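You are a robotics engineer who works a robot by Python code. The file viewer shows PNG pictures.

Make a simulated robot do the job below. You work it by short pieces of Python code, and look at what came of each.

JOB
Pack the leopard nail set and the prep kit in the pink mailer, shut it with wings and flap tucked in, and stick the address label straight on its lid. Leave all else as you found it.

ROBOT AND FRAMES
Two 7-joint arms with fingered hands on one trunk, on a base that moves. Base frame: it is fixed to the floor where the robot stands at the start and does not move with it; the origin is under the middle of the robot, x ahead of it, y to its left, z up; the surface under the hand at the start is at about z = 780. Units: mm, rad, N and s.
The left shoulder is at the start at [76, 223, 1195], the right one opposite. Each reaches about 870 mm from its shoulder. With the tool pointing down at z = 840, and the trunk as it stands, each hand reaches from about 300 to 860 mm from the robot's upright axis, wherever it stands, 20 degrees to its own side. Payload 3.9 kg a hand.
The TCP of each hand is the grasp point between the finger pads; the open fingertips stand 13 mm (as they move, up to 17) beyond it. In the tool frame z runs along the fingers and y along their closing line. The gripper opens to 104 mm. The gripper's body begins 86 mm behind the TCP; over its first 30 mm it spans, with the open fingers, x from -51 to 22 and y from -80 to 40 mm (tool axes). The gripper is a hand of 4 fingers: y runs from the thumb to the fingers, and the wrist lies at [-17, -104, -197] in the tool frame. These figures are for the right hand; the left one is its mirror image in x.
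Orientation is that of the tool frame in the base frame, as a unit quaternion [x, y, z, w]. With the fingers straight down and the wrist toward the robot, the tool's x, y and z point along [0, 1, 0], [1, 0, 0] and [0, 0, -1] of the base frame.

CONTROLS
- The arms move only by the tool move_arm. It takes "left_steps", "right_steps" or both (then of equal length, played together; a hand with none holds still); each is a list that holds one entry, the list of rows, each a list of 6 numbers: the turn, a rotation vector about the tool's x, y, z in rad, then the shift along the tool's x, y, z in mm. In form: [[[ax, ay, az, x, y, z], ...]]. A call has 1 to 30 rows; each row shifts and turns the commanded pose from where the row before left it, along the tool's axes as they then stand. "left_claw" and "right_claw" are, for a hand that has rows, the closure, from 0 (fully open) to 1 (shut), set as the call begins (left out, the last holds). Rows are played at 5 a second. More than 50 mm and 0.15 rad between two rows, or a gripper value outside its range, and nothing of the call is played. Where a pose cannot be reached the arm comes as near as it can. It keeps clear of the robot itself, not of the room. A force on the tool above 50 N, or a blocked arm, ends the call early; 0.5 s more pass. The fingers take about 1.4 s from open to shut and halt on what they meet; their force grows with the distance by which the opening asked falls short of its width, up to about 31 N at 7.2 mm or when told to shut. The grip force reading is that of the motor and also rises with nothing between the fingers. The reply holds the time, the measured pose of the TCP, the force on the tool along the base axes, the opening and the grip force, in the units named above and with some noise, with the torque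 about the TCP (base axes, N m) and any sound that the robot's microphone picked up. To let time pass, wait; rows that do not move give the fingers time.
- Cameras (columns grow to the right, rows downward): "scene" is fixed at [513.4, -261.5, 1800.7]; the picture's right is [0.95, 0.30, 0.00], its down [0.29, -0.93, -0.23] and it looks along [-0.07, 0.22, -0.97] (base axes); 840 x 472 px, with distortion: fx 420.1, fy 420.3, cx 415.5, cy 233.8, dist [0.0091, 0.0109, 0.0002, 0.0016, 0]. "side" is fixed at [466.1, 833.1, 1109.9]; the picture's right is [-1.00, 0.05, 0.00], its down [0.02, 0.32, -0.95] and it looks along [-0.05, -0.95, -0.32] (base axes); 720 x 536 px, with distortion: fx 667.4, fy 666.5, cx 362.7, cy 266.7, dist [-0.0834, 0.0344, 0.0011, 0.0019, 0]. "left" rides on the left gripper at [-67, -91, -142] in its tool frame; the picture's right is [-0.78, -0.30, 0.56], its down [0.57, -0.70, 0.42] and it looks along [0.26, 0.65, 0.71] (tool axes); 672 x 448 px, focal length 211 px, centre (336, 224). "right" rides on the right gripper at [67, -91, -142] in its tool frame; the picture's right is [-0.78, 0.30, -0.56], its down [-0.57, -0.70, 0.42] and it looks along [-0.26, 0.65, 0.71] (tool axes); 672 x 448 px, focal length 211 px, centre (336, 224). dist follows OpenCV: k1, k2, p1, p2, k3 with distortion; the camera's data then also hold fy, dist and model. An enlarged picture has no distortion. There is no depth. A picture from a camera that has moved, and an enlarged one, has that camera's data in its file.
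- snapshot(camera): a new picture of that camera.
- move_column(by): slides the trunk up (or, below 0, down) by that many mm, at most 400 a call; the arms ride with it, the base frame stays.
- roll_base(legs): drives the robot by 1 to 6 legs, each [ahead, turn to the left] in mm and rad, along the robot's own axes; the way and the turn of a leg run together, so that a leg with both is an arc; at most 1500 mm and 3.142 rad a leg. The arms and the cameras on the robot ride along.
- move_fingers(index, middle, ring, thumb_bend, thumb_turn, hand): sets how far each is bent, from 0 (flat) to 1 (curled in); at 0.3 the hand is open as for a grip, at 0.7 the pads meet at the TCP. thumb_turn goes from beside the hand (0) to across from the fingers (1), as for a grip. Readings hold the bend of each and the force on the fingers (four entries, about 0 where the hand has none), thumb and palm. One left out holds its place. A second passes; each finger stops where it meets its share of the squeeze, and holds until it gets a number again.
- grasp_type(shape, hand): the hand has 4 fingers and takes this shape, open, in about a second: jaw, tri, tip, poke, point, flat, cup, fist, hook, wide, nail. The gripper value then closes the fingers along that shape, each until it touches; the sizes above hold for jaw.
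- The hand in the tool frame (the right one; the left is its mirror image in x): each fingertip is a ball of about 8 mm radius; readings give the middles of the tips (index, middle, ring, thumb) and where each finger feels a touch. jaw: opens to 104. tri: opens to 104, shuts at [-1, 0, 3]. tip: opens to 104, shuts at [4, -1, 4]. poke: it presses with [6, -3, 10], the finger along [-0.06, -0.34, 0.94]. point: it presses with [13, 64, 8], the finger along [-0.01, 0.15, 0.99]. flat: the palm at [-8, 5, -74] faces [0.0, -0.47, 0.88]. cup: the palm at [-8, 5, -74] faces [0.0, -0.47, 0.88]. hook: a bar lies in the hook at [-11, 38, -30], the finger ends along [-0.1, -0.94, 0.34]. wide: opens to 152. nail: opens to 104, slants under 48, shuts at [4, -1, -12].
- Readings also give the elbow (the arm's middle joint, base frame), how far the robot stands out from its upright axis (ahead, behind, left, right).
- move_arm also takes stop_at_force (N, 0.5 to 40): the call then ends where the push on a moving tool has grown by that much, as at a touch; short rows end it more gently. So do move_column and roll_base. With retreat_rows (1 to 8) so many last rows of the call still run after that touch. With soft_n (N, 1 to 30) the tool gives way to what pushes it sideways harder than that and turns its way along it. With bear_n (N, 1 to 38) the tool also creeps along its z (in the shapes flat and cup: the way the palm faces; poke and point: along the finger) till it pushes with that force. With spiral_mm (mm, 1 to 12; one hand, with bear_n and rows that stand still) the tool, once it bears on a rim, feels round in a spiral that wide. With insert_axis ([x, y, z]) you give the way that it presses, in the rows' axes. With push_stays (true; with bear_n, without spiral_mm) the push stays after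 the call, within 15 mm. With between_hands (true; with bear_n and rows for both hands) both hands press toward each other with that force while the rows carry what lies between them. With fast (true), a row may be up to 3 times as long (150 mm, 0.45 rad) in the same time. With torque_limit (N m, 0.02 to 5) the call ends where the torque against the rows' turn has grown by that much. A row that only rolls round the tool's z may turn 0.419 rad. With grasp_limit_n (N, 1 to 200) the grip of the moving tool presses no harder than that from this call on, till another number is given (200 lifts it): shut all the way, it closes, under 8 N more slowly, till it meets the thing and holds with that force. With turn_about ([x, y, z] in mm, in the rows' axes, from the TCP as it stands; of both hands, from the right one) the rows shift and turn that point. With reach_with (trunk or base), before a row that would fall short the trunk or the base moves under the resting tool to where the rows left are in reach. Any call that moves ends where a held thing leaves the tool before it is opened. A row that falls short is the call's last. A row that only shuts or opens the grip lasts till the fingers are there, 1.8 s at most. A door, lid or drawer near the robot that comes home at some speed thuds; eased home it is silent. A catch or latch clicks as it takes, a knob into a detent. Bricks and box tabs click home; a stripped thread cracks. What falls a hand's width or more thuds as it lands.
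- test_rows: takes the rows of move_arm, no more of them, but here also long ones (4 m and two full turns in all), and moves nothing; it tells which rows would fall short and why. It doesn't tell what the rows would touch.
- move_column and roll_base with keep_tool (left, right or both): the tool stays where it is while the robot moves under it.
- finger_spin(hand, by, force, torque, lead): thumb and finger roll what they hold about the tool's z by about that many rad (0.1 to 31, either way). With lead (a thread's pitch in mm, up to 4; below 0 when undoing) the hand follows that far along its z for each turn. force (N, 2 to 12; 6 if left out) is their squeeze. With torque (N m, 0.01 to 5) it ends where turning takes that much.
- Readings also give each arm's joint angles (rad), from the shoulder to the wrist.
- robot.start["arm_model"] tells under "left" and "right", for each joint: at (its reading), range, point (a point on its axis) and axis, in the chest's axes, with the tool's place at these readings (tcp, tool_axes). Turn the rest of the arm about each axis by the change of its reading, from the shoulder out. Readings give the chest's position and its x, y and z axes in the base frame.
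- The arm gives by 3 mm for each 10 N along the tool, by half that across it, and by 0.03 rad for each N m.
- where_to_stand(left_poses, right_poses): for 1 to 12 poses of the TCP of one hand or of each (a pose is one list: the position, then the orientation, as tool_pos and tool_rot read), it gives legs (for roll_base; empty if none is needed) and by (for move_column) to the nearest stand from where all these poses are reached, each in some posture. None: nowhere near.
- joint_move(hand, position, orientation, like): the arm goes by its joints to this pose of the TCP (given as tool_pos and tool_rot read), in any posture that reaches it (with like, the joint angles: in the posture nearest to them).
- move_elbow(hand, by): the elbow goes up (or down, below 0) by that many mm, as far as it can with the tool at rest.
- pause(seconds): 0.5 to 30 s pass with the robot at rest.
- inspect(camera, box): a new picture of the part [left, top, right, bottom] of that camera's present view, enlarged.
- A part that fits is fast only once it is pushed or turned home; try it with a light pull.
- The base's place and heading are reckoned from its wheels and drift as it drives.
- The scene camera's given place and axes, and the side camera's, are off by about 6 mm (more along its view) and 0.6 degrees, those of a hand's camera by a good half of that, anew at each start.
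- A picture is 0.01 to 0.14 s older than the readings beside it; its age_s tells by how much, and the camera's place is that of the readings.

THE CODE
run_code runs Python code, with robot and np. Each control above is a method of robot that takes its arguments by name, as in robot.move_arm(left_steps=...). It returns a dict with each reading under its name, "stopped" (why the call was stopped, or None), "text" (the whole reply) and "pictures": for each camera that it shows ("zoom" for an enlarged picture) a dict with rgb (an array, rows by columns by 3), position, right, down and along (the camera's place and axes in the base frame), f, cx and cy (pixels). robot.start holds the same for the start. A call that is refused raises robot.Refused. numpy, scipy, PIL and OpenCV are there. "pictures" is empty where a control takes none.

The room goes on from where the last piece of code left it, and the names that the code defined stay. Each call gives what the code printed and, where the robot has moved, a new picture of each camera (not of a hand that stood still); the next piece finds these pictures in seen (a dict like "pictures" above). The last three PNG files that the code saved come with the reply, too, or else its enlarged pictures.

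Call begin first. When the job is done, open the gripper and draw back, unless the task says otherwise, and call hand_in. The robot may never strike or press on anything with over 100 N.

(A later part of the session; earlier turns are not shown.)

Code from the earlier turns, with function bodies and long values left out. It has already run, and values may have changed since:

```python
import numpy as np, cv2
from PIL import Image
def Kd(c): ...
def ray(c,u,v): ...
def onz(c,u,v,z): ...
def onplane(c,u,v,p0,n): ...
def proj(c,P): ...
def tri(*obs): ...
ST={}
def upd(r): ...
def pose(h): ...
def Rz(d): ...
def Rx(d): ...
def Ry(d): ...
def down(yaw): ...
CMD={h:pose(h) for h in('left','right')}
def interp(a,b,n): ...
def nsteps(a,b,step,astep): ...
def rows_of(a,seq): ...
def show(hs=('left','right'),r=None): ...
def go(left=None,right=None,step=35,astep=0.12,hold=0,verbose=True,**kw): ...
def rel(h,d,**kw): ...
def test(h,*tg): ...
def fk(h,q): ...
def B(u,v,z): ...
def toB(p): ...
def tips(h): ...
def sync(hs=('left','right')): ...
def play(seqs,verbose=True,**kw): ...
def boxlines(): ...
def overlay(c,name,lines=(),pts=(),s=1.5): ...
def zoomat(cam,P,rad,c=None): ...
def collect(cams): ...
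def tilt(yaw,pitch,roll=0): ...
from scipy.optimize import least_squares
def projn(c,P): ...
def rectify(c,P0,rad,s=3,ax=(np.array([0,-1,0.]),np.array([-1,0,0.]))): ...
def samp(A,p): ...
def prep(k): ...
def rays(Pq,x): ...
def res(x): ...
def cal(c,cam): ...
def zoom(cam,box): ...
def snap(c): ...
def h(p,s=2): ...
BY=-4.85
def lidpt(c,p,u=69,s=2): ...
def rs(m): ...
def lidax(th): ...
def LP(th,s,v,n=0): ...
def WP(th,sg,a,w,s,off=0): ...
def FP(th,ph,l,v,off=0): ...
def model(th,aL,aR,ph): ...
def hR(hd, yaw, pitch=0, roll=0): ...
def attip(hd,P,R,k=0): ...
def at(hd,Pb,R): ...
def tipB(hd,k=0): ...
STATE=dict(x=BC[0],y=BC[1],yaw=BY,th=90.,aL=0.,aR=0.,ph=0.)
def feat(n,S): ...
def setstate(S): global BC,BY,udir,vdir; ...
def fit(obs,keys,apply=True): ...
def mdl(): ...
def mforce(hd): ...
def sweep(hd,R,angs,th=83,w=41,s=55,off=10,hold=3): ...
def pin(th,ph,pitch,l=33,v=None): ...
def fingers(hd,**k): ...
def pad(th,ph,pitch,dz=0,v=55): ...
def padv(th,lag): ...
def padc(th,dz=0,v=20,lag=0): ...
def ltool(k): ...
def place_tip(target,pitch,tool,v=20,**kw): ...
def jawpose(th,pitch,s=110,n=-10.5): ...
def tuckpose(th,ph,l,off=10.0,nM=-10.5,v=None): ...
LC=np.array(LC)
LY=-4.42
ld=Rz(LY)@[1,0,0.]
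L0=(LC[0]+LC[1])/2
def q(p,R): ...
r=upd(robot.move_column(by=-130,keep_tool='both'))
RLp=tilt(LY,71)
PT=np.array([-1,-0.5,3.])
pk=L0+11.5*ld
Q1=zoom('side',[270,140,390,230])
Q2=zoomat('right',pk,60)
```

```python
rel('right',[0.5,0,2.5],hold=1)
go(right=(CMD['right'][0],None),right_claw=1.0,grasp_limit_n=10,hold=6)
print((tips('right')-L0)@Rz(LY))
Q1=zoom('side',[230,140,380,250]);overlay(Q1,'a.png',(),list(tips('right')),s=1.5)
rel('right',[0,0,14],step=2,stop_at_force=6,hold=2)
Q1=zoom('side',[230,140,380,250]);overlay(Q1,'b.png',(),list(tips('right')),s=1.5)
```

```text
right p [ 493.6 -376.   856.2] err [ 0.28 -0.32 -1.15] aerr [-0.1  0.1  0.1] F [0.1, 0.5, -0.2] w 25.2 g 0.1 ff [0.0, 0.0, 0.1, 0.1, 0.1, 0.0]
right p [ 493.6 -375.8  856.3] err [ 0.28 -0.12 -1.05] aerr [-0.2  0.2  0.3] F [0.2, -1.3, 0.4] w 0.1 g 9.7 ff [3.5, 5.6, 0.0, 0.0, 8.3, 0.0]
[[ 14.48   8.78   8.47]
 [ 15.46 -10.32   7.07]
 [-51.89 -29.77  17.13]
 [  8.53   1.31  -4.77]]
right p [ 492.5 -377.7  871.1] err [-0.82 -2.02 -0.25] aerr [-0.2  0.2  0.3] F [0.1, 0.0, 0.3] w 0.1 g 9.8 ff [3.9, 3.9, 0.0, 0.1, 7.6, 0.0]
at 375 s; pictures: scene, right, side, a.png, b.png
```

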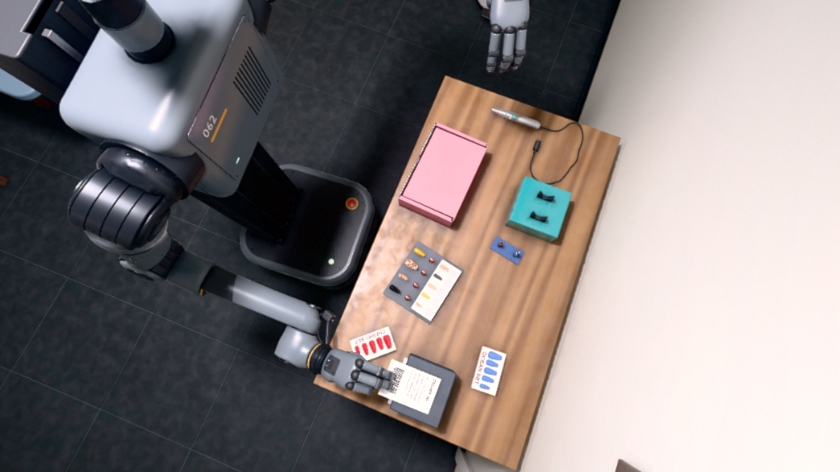

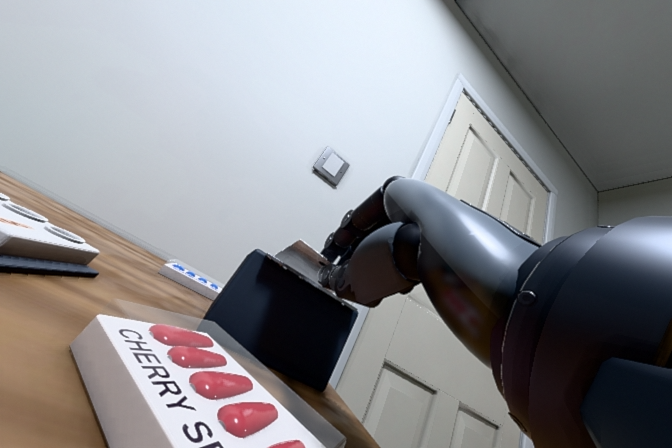

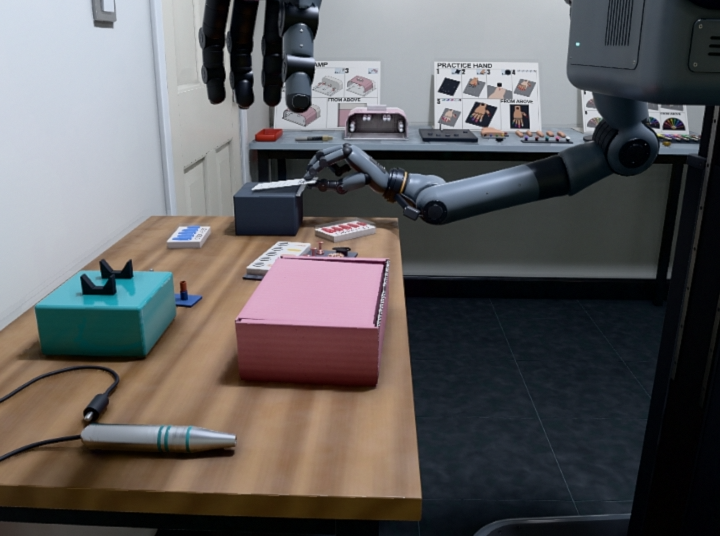

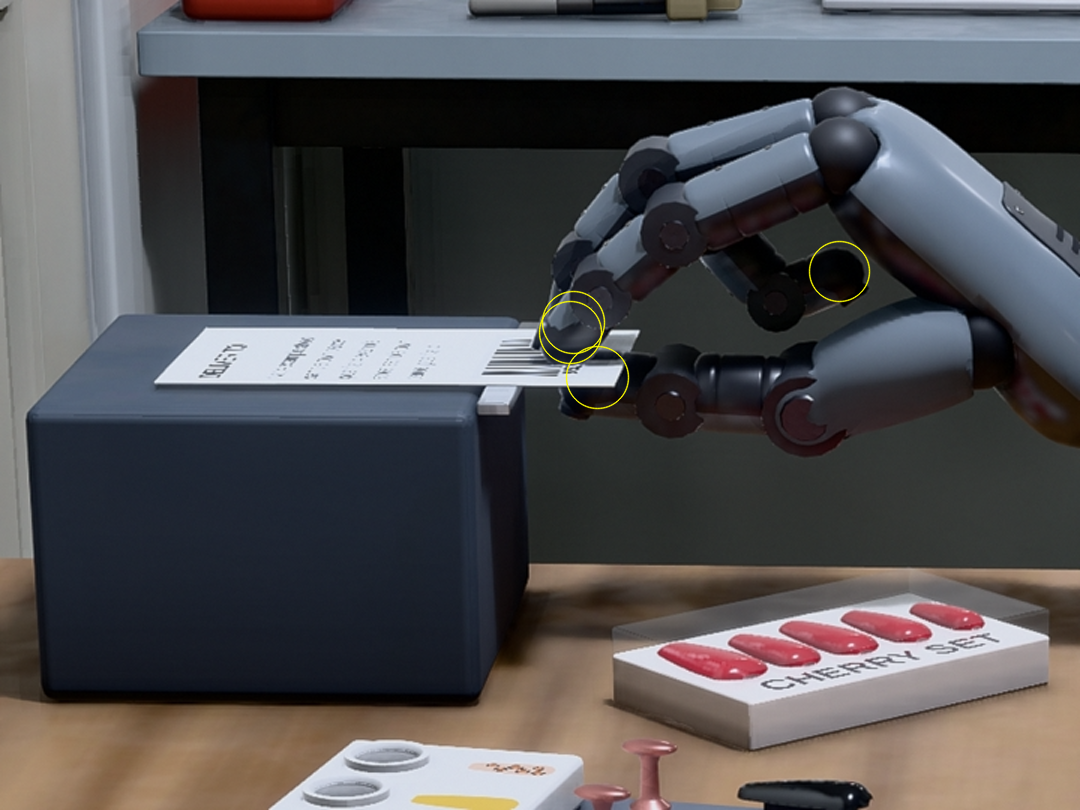

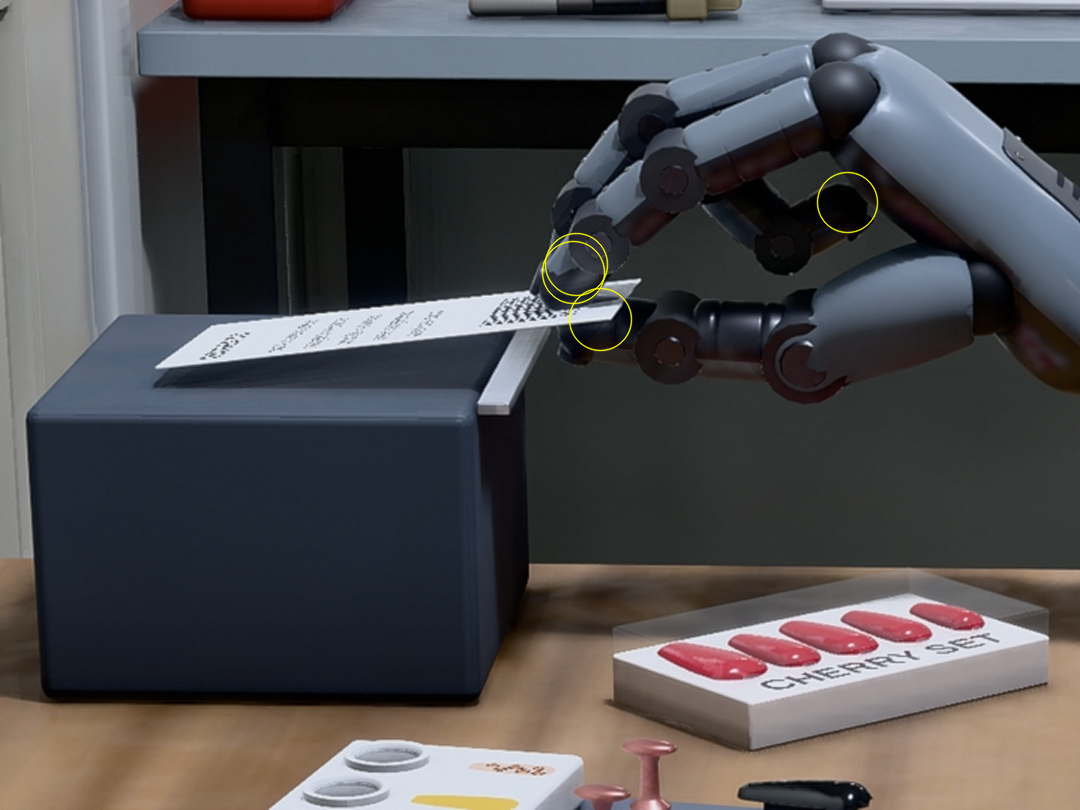

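```python
sync(['left','right'])
print(pose('right')); print(pose('left'))
print({k:ST[k] for k in ST if k not in('text','pictures')})
import inspect as _i
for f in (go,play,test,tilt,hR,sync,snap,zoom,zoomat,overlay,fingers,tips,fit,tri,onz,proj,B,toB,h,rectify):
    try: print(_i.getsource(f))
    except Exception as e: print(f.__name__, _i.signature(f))
```

```text
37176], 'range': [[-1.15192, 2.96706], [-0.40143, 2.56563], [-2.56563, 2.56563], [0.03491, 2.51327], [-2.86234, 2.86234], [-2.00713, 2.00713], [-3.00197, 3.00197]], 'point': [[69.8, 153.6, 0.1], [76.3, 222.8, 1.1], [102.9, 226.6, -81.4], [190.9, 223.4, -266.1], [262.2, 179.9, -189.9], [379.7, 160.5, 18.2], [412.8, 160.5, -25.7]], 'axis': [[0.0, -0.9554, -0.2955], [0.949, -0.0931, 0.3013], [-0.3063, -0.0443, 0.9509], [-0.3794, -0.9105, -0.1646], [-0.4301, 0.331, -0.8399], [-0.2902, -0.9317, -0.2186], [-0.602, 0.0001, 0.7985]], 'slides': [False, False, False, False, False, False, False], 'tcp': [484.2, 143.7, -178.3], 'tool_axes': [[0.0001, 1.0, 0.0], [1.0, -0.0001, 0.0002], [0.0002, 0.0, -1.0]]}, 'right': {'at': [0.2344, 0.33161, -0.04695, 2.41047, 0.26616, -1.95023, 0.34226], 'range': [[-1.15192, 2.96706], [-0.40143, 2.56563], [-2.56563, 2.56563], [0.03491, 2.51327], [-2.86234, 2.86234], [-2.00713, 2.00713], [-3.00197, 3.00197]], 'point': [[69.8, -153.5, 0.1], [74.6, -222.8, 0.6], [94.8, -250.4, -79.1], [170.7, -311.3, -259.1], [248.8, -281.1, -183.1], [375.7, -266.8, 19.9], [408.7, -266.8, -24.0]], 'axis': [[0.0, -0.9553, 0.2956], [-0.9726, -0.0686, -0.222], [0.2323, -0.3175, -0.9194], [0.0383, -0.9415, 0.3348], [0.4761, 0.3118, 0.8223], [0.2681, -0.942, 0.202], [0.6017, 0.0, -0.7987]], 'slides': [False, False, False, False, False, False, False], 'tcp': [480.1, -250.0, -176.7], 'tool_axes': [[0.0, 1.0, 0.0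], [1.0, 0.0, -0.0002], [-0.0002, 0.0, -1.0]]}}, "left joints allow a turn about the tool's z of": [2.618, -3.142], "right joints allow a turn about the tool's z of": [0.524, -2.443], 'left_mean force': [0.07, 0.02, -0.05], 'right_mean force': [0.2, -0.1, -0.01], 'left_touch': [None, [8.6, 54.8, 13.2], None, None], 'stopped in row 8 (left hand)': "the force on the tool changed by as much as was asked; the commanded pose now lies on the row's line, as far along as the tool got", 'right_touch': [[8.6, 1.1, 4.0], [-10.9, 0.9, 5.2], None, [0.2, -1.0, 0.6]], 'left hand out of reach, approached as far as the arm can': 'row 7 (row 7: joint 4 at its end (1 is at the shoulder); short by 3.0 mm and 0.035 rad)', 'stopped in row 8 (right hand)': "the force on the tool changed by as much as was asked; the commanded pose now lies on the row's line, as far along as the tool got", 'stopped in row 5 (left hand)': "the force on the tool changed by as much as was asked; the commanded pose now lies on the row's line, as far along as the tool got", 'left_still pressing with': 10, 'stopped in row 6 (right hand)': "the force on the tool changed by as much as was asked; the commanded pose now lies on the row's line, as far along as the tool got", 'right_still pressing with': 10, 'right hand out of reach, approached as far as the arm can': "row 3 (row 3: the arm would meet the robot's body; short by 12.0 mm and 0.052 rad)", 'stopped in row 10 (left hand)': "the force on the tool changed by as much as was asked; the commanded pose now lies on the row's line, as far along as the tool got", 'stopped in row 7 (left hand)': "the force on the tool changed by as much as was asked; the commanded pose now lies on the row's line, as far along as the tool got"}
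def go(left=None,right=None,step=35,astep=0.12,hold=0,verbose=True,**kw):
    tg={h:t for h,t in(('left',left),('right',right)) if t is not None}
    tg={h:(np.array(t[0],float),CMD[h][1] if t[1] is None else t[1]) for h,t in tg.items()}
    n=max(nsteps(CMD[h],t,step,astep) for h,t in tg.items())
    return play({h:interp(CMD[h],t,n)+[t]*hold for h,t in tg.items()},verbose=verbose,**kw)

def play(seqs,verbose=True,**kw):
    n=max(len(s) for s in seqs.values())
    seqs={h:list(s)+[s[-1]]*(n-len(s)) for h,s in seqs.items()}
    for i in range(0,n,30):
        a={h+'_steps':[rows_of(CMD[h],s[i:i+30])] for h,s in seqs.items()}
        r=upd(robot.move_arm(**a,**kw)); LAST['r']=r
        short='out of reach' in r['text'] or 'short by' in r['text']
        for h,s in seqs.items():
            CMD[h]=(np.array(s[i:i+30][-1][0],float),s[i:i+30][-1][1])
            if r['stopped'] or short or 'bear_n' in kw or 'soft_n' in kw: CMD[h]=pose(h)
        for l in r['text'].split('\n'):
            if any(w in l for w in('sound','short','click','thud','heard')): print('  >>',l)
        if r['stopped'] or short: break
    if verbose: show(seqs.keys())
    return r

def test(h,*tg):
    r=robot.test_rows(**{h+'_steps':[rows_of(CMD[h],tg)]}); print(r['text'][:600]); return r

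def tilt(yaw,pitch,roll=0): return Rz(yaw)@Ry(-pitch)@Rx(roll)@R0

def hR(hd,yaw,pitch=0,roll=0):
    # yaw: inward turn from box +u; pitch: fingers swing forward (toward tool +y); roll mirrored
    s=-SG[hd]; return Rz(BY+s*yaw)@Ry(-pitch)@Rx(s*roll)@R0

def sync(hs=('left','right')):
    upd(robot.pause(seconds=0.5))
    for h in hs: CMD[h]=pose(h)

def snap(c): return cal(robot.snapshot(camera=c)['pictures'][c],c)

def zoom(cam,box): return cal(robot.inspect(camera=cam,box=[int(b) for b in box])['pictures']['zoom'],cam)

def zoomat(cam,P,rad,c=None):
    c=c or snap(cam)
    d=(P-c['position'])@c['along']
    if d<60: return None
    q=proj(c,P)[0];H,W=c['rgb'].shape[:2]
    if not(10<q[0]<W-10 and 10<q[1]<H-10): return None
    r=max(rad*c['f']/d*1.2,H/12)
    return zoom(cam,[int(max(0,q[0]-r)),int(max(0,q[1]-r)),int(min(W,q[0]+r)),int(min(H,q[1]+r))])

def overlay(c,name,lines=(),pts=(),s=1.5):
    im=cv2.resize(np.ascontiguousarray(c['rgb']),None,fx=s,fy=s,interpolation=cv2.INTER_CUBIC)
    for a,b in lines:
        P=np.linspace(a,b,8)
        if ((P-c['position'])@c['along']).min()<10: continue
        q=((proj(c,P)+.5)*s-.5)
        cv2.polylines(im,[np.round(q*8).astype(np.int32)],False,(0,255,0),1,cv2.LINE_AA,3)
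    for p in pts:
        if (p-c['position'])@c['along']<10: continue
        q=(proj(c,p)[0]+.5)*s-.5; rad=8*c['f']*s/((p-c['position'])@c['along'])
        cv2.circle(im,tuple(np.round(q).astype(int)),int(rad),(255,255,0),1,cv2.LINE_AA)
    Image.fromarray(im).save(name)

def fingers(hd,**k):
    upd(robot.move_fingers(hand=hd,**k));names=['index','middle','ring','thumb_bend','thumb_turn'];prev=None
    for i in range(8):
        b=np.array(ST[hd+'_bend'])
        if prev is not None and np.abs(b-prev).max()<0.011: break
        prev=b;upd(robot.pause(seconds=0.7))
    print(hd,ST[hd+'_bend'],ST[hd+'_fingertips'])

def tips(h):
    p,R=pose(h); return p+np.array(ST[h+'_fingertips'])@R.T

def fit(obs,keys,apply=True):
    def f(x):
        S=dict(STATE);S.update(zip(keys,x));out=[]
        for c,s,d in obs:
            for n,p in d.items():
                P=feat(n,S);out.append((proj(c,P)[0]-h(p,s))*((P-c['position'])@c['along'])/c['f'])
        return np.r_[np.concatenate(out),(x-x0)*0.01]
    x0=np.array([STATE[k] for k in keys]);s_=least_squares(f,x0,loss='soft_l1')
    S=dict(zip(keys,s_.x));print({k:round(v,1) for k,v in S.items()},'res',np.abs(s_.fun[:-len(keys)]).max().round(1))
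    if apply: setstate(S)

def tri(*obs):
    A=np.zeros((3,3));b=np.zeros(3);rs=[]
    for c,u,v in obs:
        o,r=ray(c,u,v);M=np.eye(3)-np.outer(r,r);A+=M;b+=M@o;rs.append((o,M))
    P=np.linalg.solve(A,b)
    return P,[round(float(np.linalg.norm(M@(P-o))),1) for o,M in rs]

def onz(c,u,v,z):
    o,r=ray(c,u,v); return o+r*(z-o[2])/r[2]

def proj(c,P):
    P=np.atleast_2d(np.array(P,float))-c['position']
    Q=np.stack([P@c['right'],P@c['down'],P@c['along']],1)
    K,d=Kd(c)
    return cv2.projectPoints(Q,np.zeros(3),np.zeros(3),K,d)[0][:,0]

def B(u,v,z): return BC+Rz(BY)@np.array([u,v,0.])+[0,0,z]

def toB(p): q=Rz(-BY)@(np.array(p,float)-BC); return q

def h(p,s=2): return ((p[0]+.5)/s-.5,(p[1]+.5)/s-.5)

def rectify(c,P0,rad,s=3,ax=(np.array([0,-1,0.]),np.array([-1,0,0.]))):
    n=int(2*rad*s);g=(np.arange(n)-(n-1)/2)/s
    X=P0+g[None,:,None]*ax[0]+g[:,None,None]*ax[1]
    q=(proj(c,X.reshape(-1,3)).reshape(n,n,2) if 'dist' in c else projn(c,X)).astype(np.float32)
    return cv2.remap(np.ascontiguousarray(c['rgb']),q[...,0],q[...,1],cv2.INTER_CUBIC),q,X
at 376 s; pictures: scene, side
```

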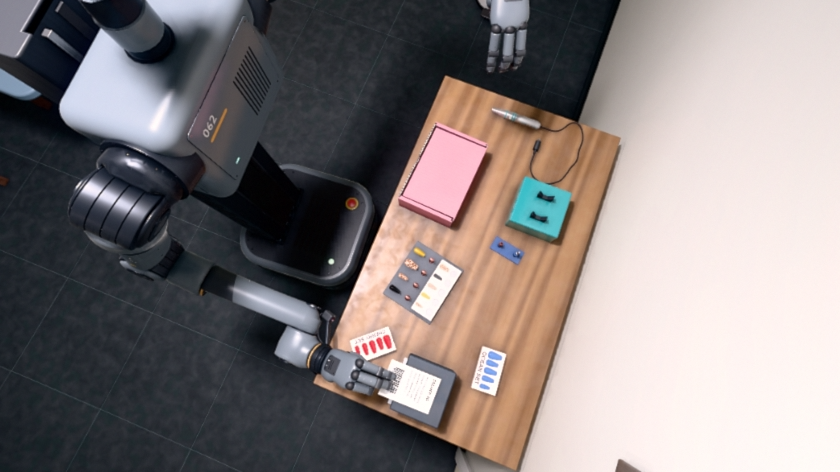

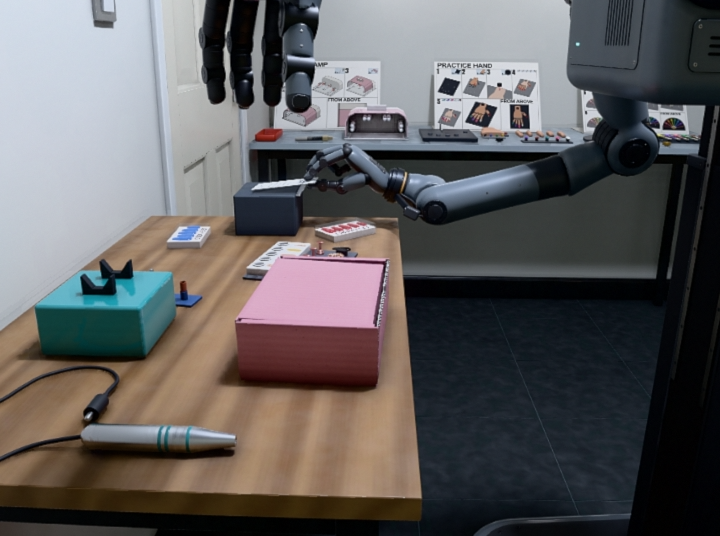

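```python
for k in ('right_tool_pos','right_tool_rot','right_elbow','right_fingertips','right_bend','right_opening','right_grip_force'):
    print(k,ST.get(k))
print([k for k in ST.keys()][:70])
print(pose('right'))
r=rel('right',[0,0,55]) if False else go(right=(CMD['right'][0]+[0,0,55],None),step=12)
c=snap('right'); Image.fromarray(cv2.resize(c['rgb'],None,fx=2,fy=2,interpolation=cv2.INTER_CUBIC)).save('a.png')
z=zoom('side',[220,100,400,240]); Image.fromarray(z['rgb']).save('b.png')
```

```text
right_tool_pos [492.5, -377.6, 871.0]
right_tool_rot [0.596, 0.556, 0.394, 0.425]
right_elbow [-41.2, -276.6, 951.7]
right_fingertips [[7.8, 6.9, 2.8], [-10.9, 5.9, 4.3], [-30.0, -4.3, -64.9], [0.4, -7.6, 1.5]]
right_bend [0.71, 0.71, 1.0, 0.71, 1.0]
right_opening None
right_grip_force None
['stopped', 'time_s', 'left_tool_pos', 'left_tool_rot', 'left_force', 'left_wrist_torque', 'left_grip_width', 'left_grasp_force', 'left_shape', 'left_bend', 'left_finger forces', 'left_fingertips', 'left_joint angles', 'left_elbow', 'right_tool_pos', 'right_tool_rot', 'right_force', 'right_wrist_torque', 'right_grip_width', 'right_grasp_force', 'right_shape', 'right_bend', 'right_finger forces', 'right_fingertips', 'right_joint angles', 'right_elbow', 'trunk travel left (down, up)', 'robot x, y, heading', 'stands out', 'chest position', 'chest axes', 'arm_model', "left joints allow a turn about the tool's z of", "right joints allow a turn about the tool's z of", 'left_mean force', 'right_mean force', 'left_touch', 'stopped in row 8 (left hand)', 'right_touch', 'left hand out of reach, approached as far as the arm can', 'stopped in row 8 (right hand)', 'stopped in row 5 (left hand)', 'left_still pressing with', 'stopped in row 6 (right hand)', 'right_still pressing with', 'right hand out of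 reach, approached as far as the arm can', 'stopped in row 10 (left hand)', 'stopped in row 7 (left hand)']
(array([ 492.5, -377.6,  871. ]), array([[ 0.07,  0.33,  0.94],
       [ 1.  , -0.02, -0.07],
       [-0.  ,  0.94, -0.33]]))
right p [ 492.2 -376.4  924.5] err [-0.3  1.2 -1.5] aerr [0.1 0.1 0. ] F [0.6, 0.0, 0.2] w 0.1 g 10.1 ff [4.0, 3.4, 0.0, 0.1, 7.3, 0.1]
at 377 s; pictures: scene, right, side, a.png, b.png
```

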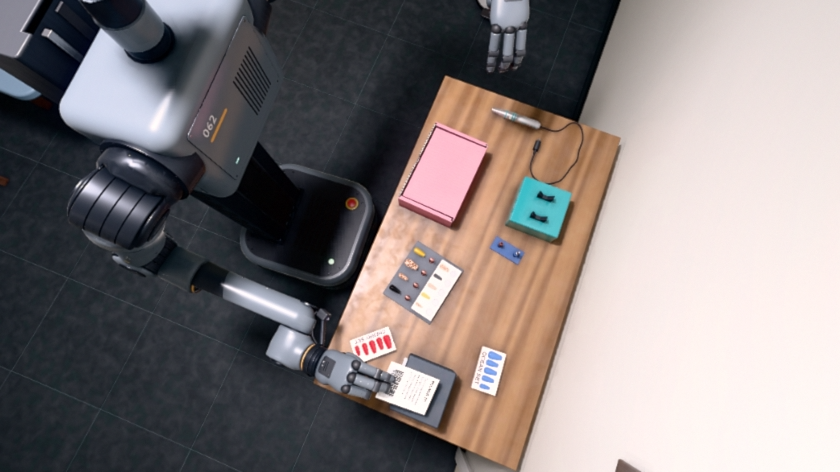

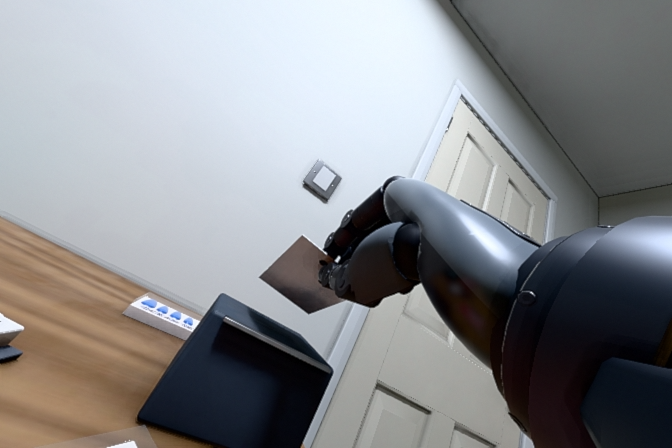

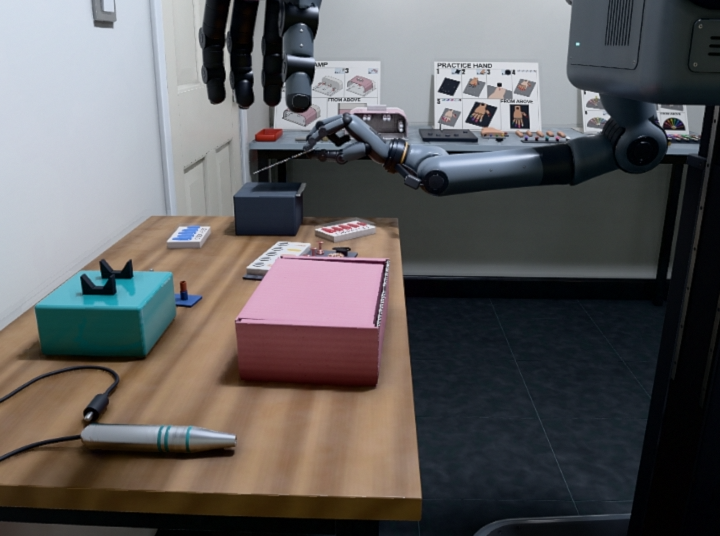

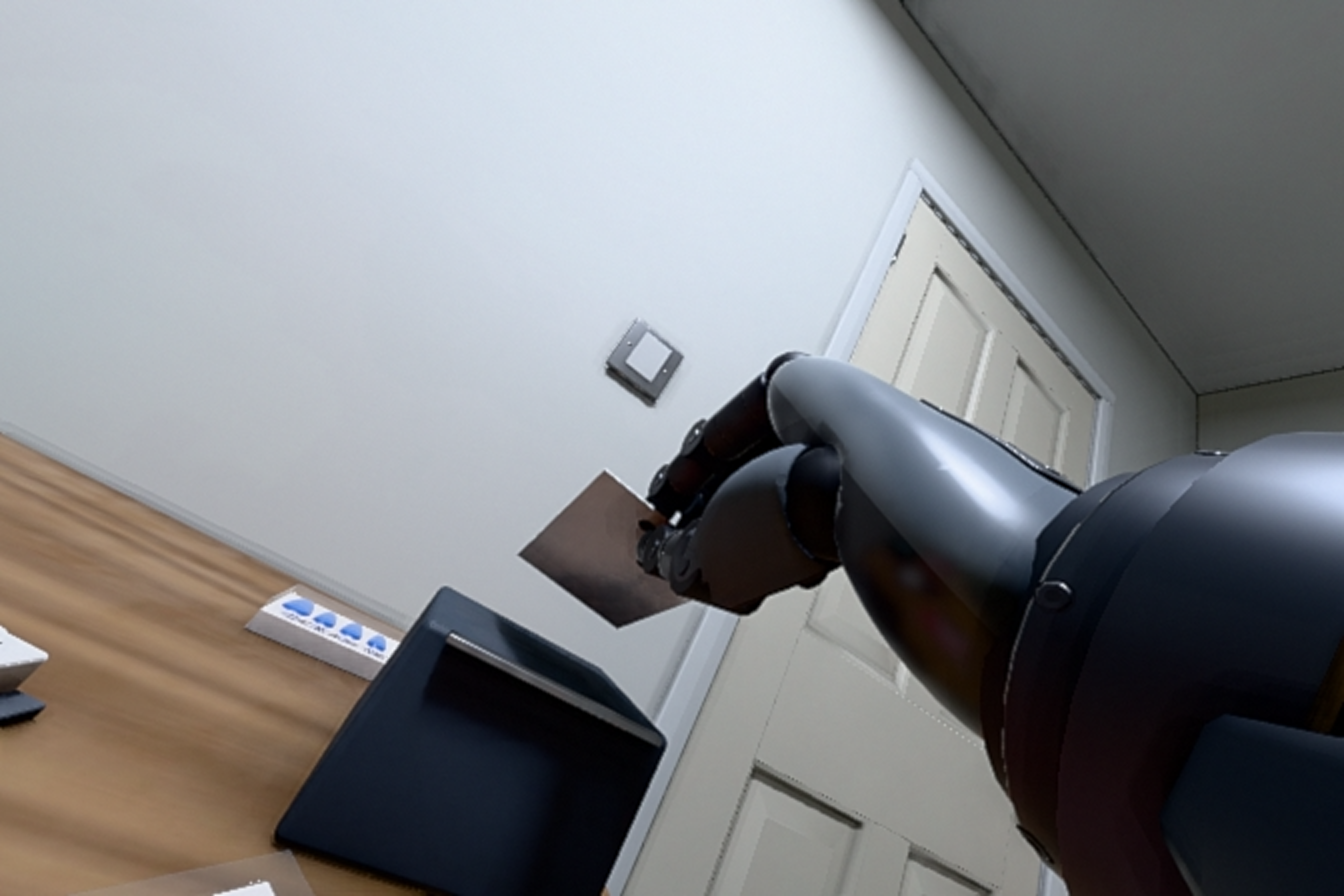

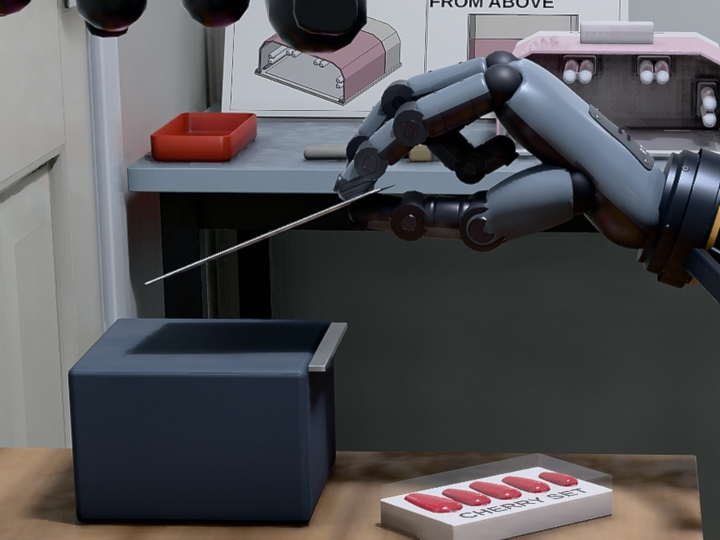

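```python
go(right=(CMD['right'][0]+[0,0,30],None),step=12)
for k in ('trunk travel left (down, up)','robot x, y, heading','stands out','chest position','right_joint angles','right_elbow'): print(k,ST[k])
sc=snap('scene')
for px in [(80,60),(60,95),(10,180),(30,100),(245,235)]:
    print(px,onz(sc,*px,0).round(),onz(sc,*px,450).round())
for dx,dz in [(100,0),(150,0),(200,0),(150,80),(200,80),(250,100)]:
    print('---',dx,dz)
    d=np.array([dx,0,dz])
    p0,R0_=CMD['right']
    seq=[(p0+d*[1,1,1],R0_),(B(-45,-250,955)+d,tilt(BY,71)),(B(-45,-100,955)+d,tilt(BY,71)),(B(-45,0,955)+d,tilt(BY,71)),(B(-45,0,865)+d,tilt(BY,68)),(B(-100,0,865)+d,tilt(BY,68))]
    test('right',*seq)
```

```text
right p [ 491.5 -376.2  955.7] err [-1.   1.4 -0.3] aerr [ 0.1  0.1 -0. ] F [-0.3, -0.1, -0.6] w 0.1 g 10.1 ff [3.8, 3.5, 0.1, 0.0, 7.3, 0.0]
trunk travel left (down, up) [-669.0, 271.0]
robot x, y, heading [1.7, -2.3, -0.004]
stands out [566.0, 235.0, 568.0, 416.0]
chest position [1.5, -0.3, 1216.0]
right_joint angles [-0.524, 0.201, 0.04, 2.035, 0.147, 0.351, 0.091]
right_elbow [-60.7, -277.2, 959.1]
(80, 60) [-1386.   477.     0.] [-913.  292.  450.]
(60, 95) [-1391.   281.     0.] [-916.  146.  450.]
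(10, 180) [-1403.  -163.     0.] [-925. -188.  450.]
(30, 100) [-1507.   217.     0.] [-1004.    97.   450.]
(245, 235) [-315.  -95.    0.] [-109. -137.  450.]
--- 100 0
every row is in reach
right fingertips at the last pose, as now bent (base frame): [[483.0, 138.0, 871.0], [480.0, 121.0, 869.0], [411.0, 111.0, 886.0], [476.0, 132.0, 859.0]]
--- 150 0
every row is in reach
right fingertips at the last pose, as now bent (base frame): [[533.0, 138.0, 871.0], [530.0, 120.0, 870.0], [461.0, 111.0, 886.0], [526.0, 132.0, 859.0]]
--- 200 0
every row is in reach
right fingertips at the last pose, as now bent (base frame): [[583.0, 138.0, 872.0], [580.0, 120.0, 870.0], [511.0, 111.0, 887.0], [576.0, 132.0, 859.0]]
--- 150 80
every row is in reach
right fingertips at the last pose, as now bent (base frame): [[533.0, 138.0, 951.0], [529.0, 120.0, 950.0], [461.0, 111.0, 966.0], [526.0, 132.0, 939.0]]
--- 200 80
every row is in reach
right fingertips at the last pose, as now bent (base frame): [[583.0, 138.0, 952.0], [579.0, 120.0, 950.0], [511.0, 111.0, 967.0], [576.0, 132.0, 939.0]]
--- 250 100
every row is in reach
right fingertips at the last pose, as now bent (base frame): [[633.0, 137.0, 972.0], [629.0, 120.0, 970.0], [561.0, 111.0, 987.0], [626.0, 131.0, 959.0]]
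at 378 s; pictures: scene, right, side
```

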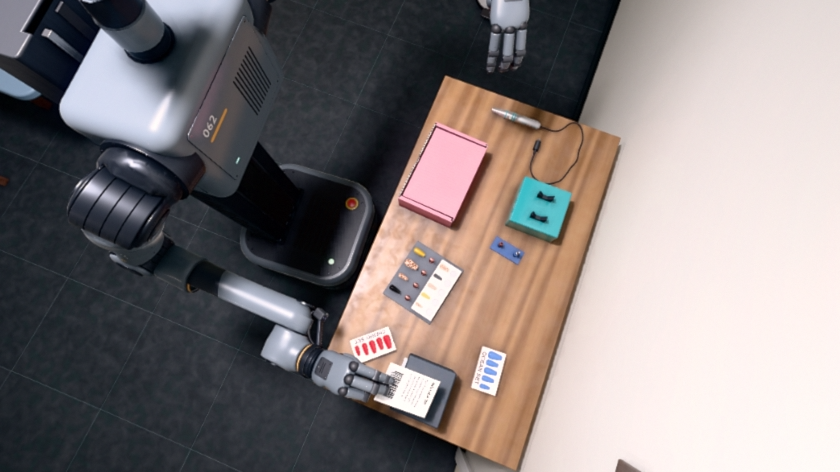

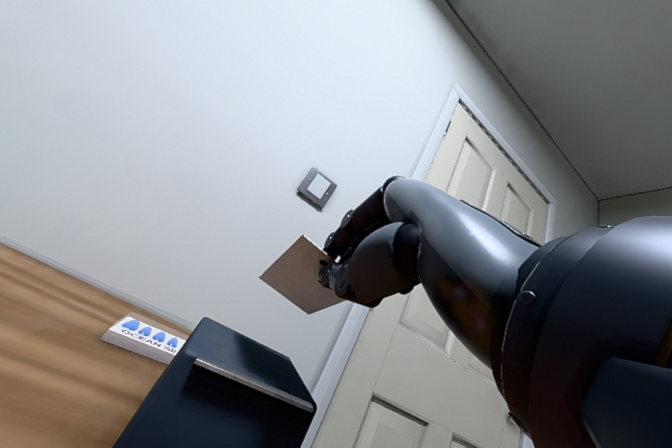

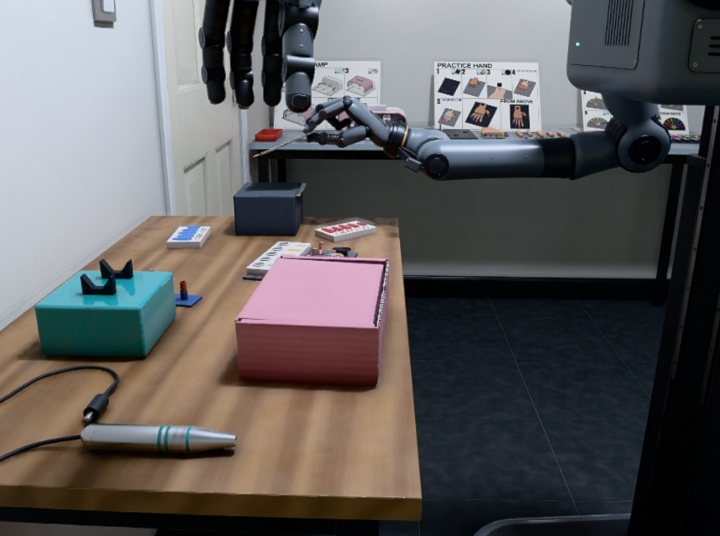

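```python
sync(['right'])
pL,RL_=pose('right')
Pc=pL+RL_@[0,0,50]
z1=zoomat('scene',Pc,75); z2=zoomat('side',Pc,75); z3=zoom('right',[245,215,375,335])
for n,z in zip('abc',(z1,z2,z3)):
    print(z['rgb'].shape); Image.fromarray(z['rgb']).save(n+'.png')
print(pL,RL_)
```

```text
(475, 840, 3)
(540, 720, 3)
(448, 672, 3)
[ 491.7 -376.   956. ] [[ 0.07  0.33  0.94]
 [ 1.   -0.02 -0.07]
 [-0.    0.94 -0.33]]
at 379 s; pictures: scene, side, a.png, b.png, c.png
```

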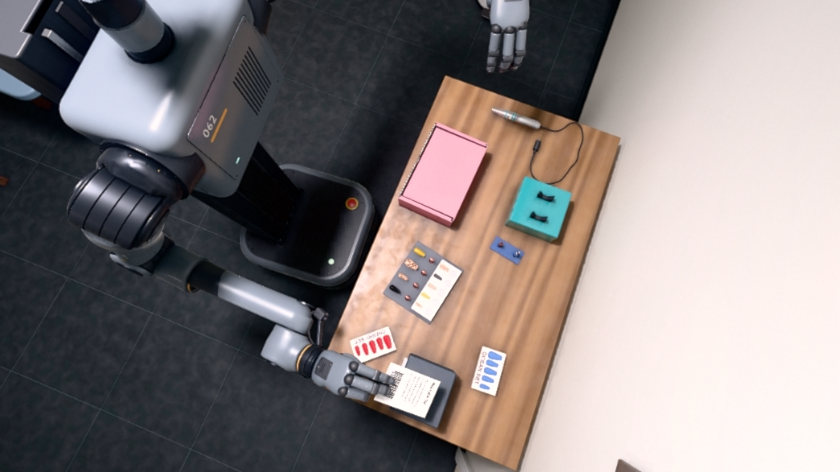

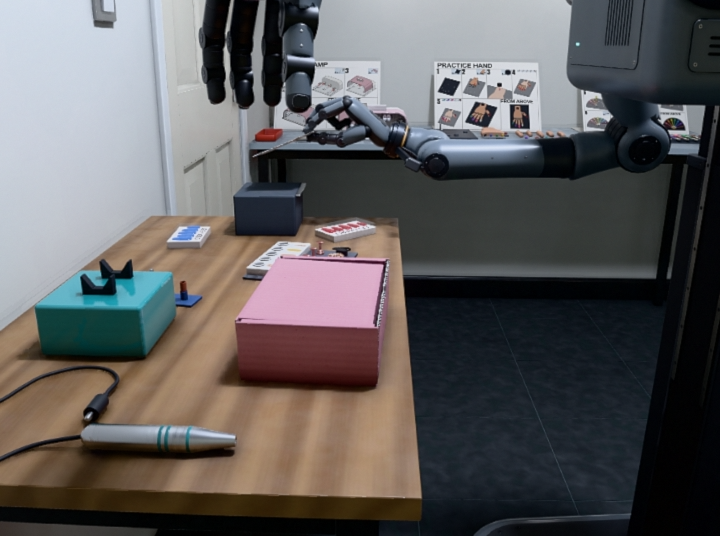

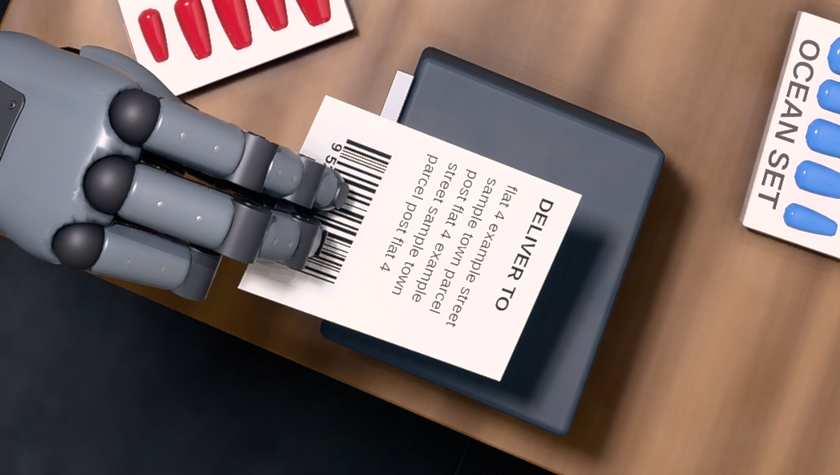

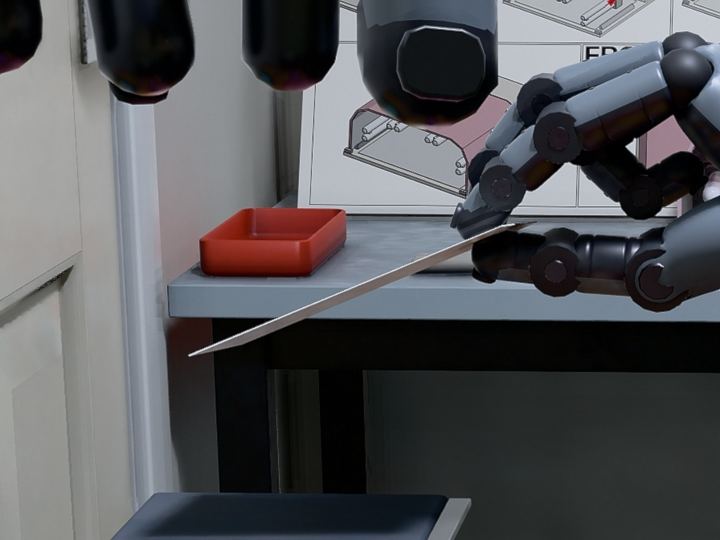

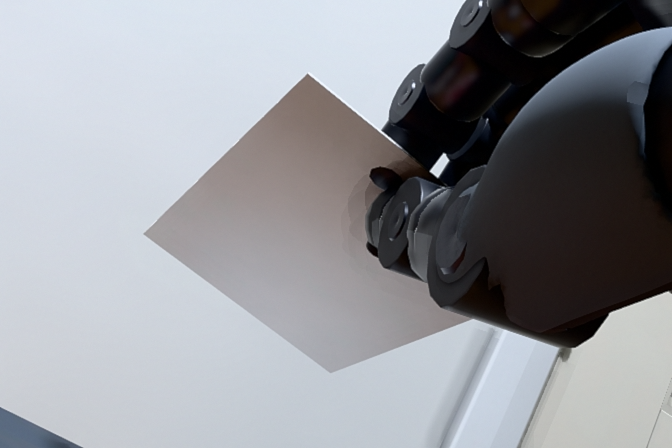

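```python
from scipy.spatial.transform import Rotation as Rot
def lab_corners(c,Rl,L=114,W=76):
    return {'NL':c+Rl@[-L/2,W/2,0],'FL':c+Rl@[L/2,W/2,0],'FR':c+Rl@[L/2,-W/2,0],'NR':c+Rl@[-L/2,-W/2,0]}
def labfit(obs,c0,e0,free=False):
    def f(x):
        Rl=Rot.from_euler('ZYX',x[3:6],degrees=True).as_matrix()
        C=lab_corners(x[:3],Rl,*(x[6:8] if free else LW));out=[]
        for c,s,d in obs:
            for n,p in d.items():
                P=C[n];out.append((proj(c,P)[0]-h(p,s))*((P-c['position'])@c['along'])/c['f'])
        return np.concatenate(out)
    s=least_squares(f,np.r_[c0,e0,LW] if free else np.r_[c0,e0])
    print(s.x.round(2),'res',s.fun.round(1))
    return s.x[:3],Rot.from_euler('ZYX',s.x[3:6],degrees=True).as_matrix()
LW=(114,76)
obs=[(z1,1,{'NL':(326,96),'FL':(581,196),'FR':(500,381),'NR':(238,288)}),(z3,1,{'NL':(307,73),'FL':(144,234),'FR':(331,373)}),(z2,1,{'FL':(189,355),'NR':(538,223)})]
c_,R_=labfit(obs,Pc,[-4,20,0],free=True)
c_,R_=labfit(obs,Pc,[-4,20,0])
print('in tool',RL_.T@(c_-pL),RL_.T@R_)
LT=(RL_.T@(c_-pL),RL_.T@R_)
c2,R2=labfit(obs[:1],Pc,[-4,20,0])
c2,R2=labfit(obs[1:2],c_,[-4,20,0])
```

```text
[ 536.98 -379.95  935.64   -5.49   22.23    6.77  114.04   76.46] res [ 0.4 -0.4  0.9 -0.7  0.4 -0.4  0.5 -0.1  0.3  1.2  0.3  0.4  0.3  0.8  0.5 -1.   0.7 -0.9]
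[ 536.98 -379.9   935.66   -5.53   22.24    6.71] res [ 0.4 -0.3  0.8 -0.5  0.5 -0.6  0.6 -0.4  0.4  1.3  0.4  0.6  0.2  0.7  0.6 -1.   0.7 -1. ]
in tool [-0.53 -4.28 49.61] [[-0.02  0.99 -0.13]
 [-0.05  0.13  0.99]
 [ 1.    0.03  0.05]]
[ 536.59 -380.58  934.78   -5.67   22.21    6.21] res [-0.1  0.   0.1 -0.  -0.1  0.   0.1 -0. ]
[ 536.7  -378.99  936.32   -5.72   22.57    6.55] res [ 0.  0.  0.  0. -0. -0.]
at 379 s; pictures: none, as the robot has not moved
```

```python
print(STATE)
r=upd(robot.roll_base(legs=[[-150,0]])); print(r['stopped'],ST['robot x, y, heading'])
sync()
print(pose('right')[0],pose('left')[0],ST['right_finger forces'])
pL,RL_=pose('right'); Pc=pL+RL_@LT[0]; Rl=RL_@LT[1]
z1=zoomat('scene',Pc,75); z2=zoomat('side',Pc,75); z3=zoom('right',[245,215,375,335])
C=lab_corners(Pc,Rl); E=[(C[a],C[b]) for a,b in(('NL','FL'),('FL','FR'),('FR','NR'),('NR','NL'))]
for n,z in zip('abc',(z1,z2,z3)): overlay(z,n+'.png',E,s=1)
```

```text
{'x': np.float64(473.4725435399906), 'y': np.float64(116.62069025219907), 'yaw': np.float64(-8.053095082001095), 'th': -1.5, 'aL': 90, 'aR': 90, 'ph': 90}
None [-142.3, 4.3, -0.01]
[ 344.4 -375.8  955.6] [ 355.6  315.2 1069.9] [4.2, 3.3, 0.1, 0.0, 7.6, 0.0]
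at 381 s; pictures: scene, right, left, side, a.png, b.png, c.png
```

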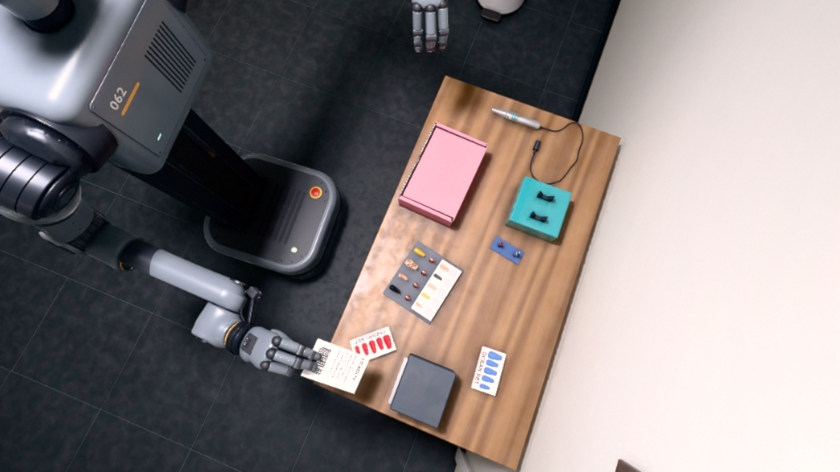

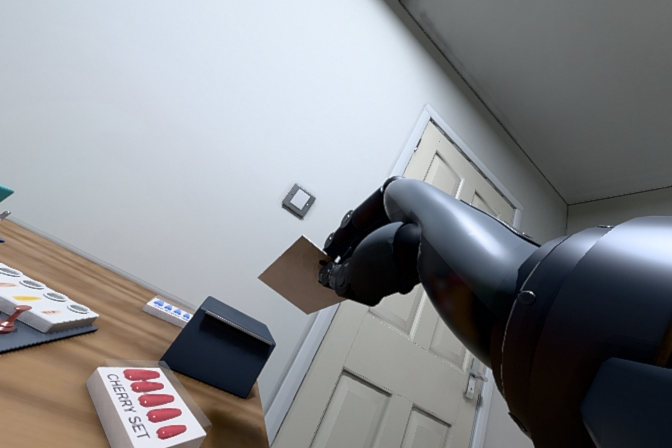

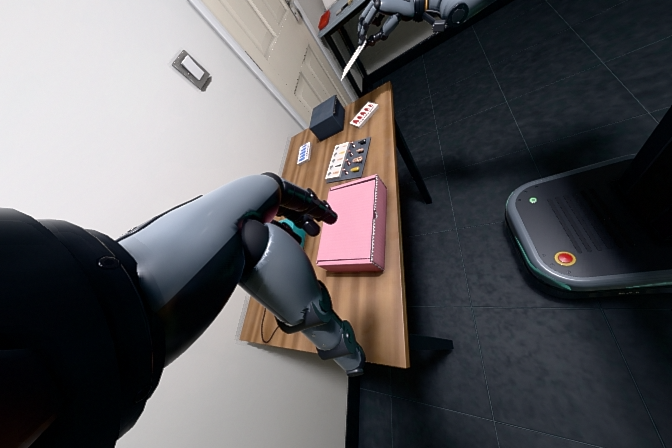

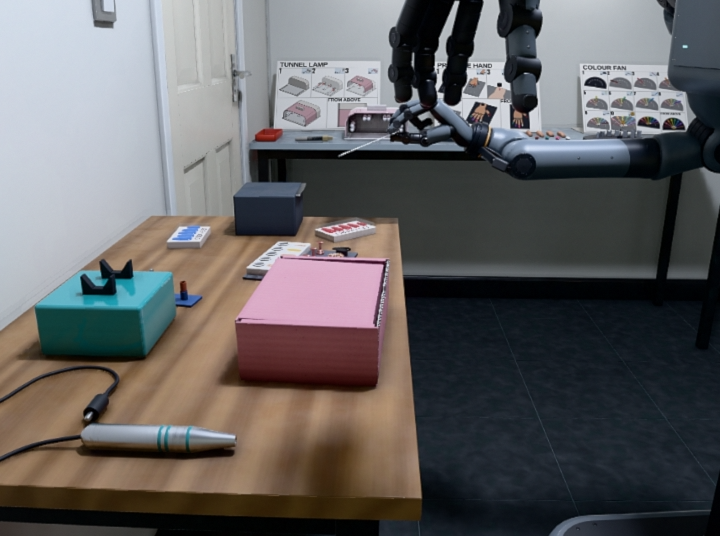

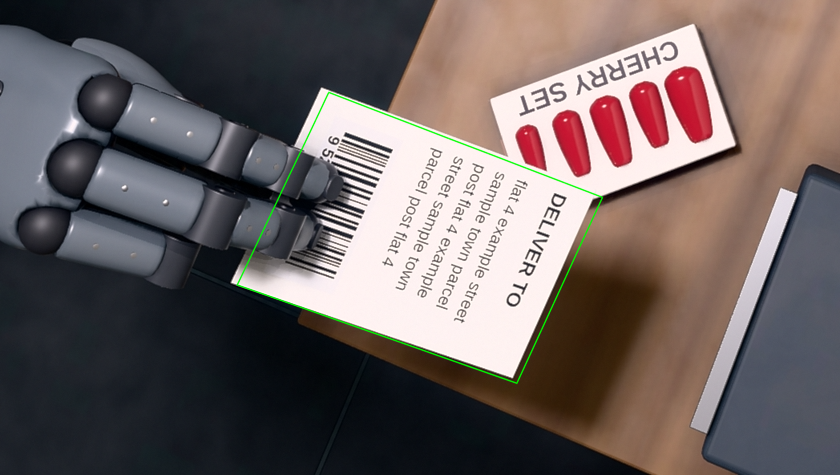

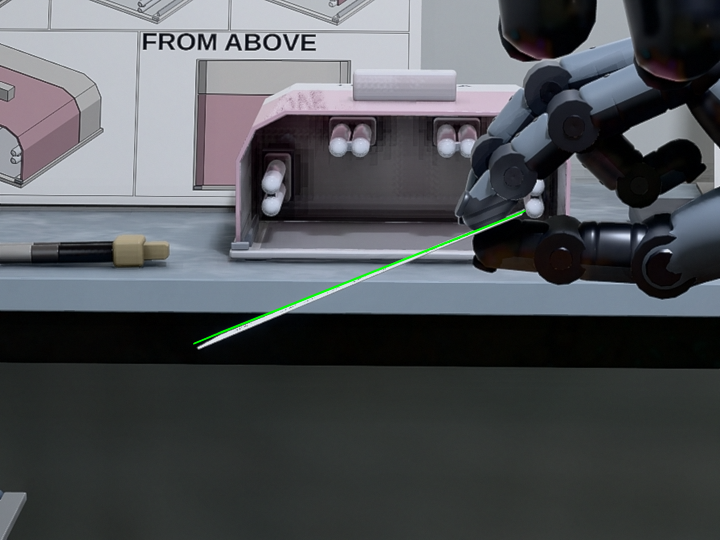

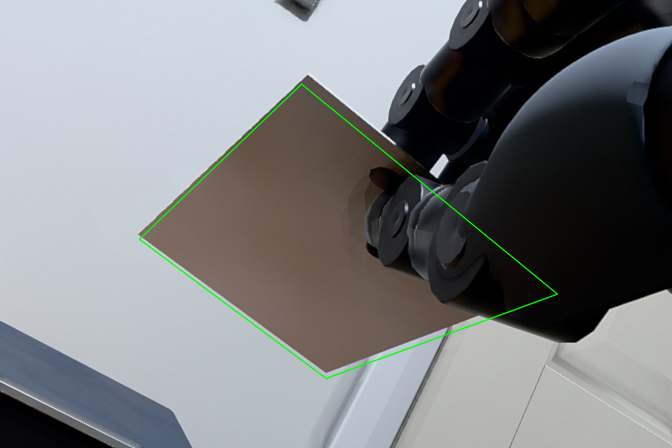

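```python
def handfor(far,yaw,droop,roll=0):
    # hand pose that puts the middle of the label's far edge at 'far'
    Rl=Rot.from_euler('ZYX',[yaw,droop,roll],degrees=True).as_matrix()
    Rh=Rl@LT[1].T; c=np.array(far)-Rl@[57,0,0]
    return c-Rh@LT[0],Rh
T1=handfor(B(59,-250,915),BY,22); T2=handfor(B(59,0,915),BY,22); T3=handfor(B(59,0,846),BY,22)
print(T2[0],toB(T2[0]),toB(T3[0]))
r=test('right',T1,T2,T3)
if 'every row' in r['text']:
    go(right=T1,step=14,astep=0.03); 
    go(right=T2,step=14,astep=0.03)
    print(ST['right_elbow'],ST['right_joint angles'])
```

```text
[434.45 121.85 956.54] [-39.37  -0.29 956.54] [-39.37  -0.29 887.54]
every row is in reach
right fingertips at the last pose, as now bent (base frame): [[442.0, 129.0, 892.0], [440.0, 111.0, 892.0], [371.0, 99.0, 908.0], [435.0, 121.0, 880.0]]
right p [ 402.  -125.3  956. ] err [ 2.57  0.38 -0.54] aerr [ 0.2  0.1 -0. ] F [0.4, -0.1, -0.5] w 0.0 g 10.4 ff [3.9, 3.5, 0.0, 0.0, 7.3, 0.1]
right p [435.4 122.7 954.9] err [ 0.95  0.85 -1.64] aerr [ 0.2  0.1 -0. ] F [-0.1, -0.2, 0.0] w 0.6 g 10.0 ff [4.3, 3.1, 0.0, 0.0, 7.6, 0.0]
[34.1, -183.1, 949.2] [0.344, -0.026, -0.983, 1.567, 1.587, 1.114, -1.74]
at 390 s; pictures: scene, right, side
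```

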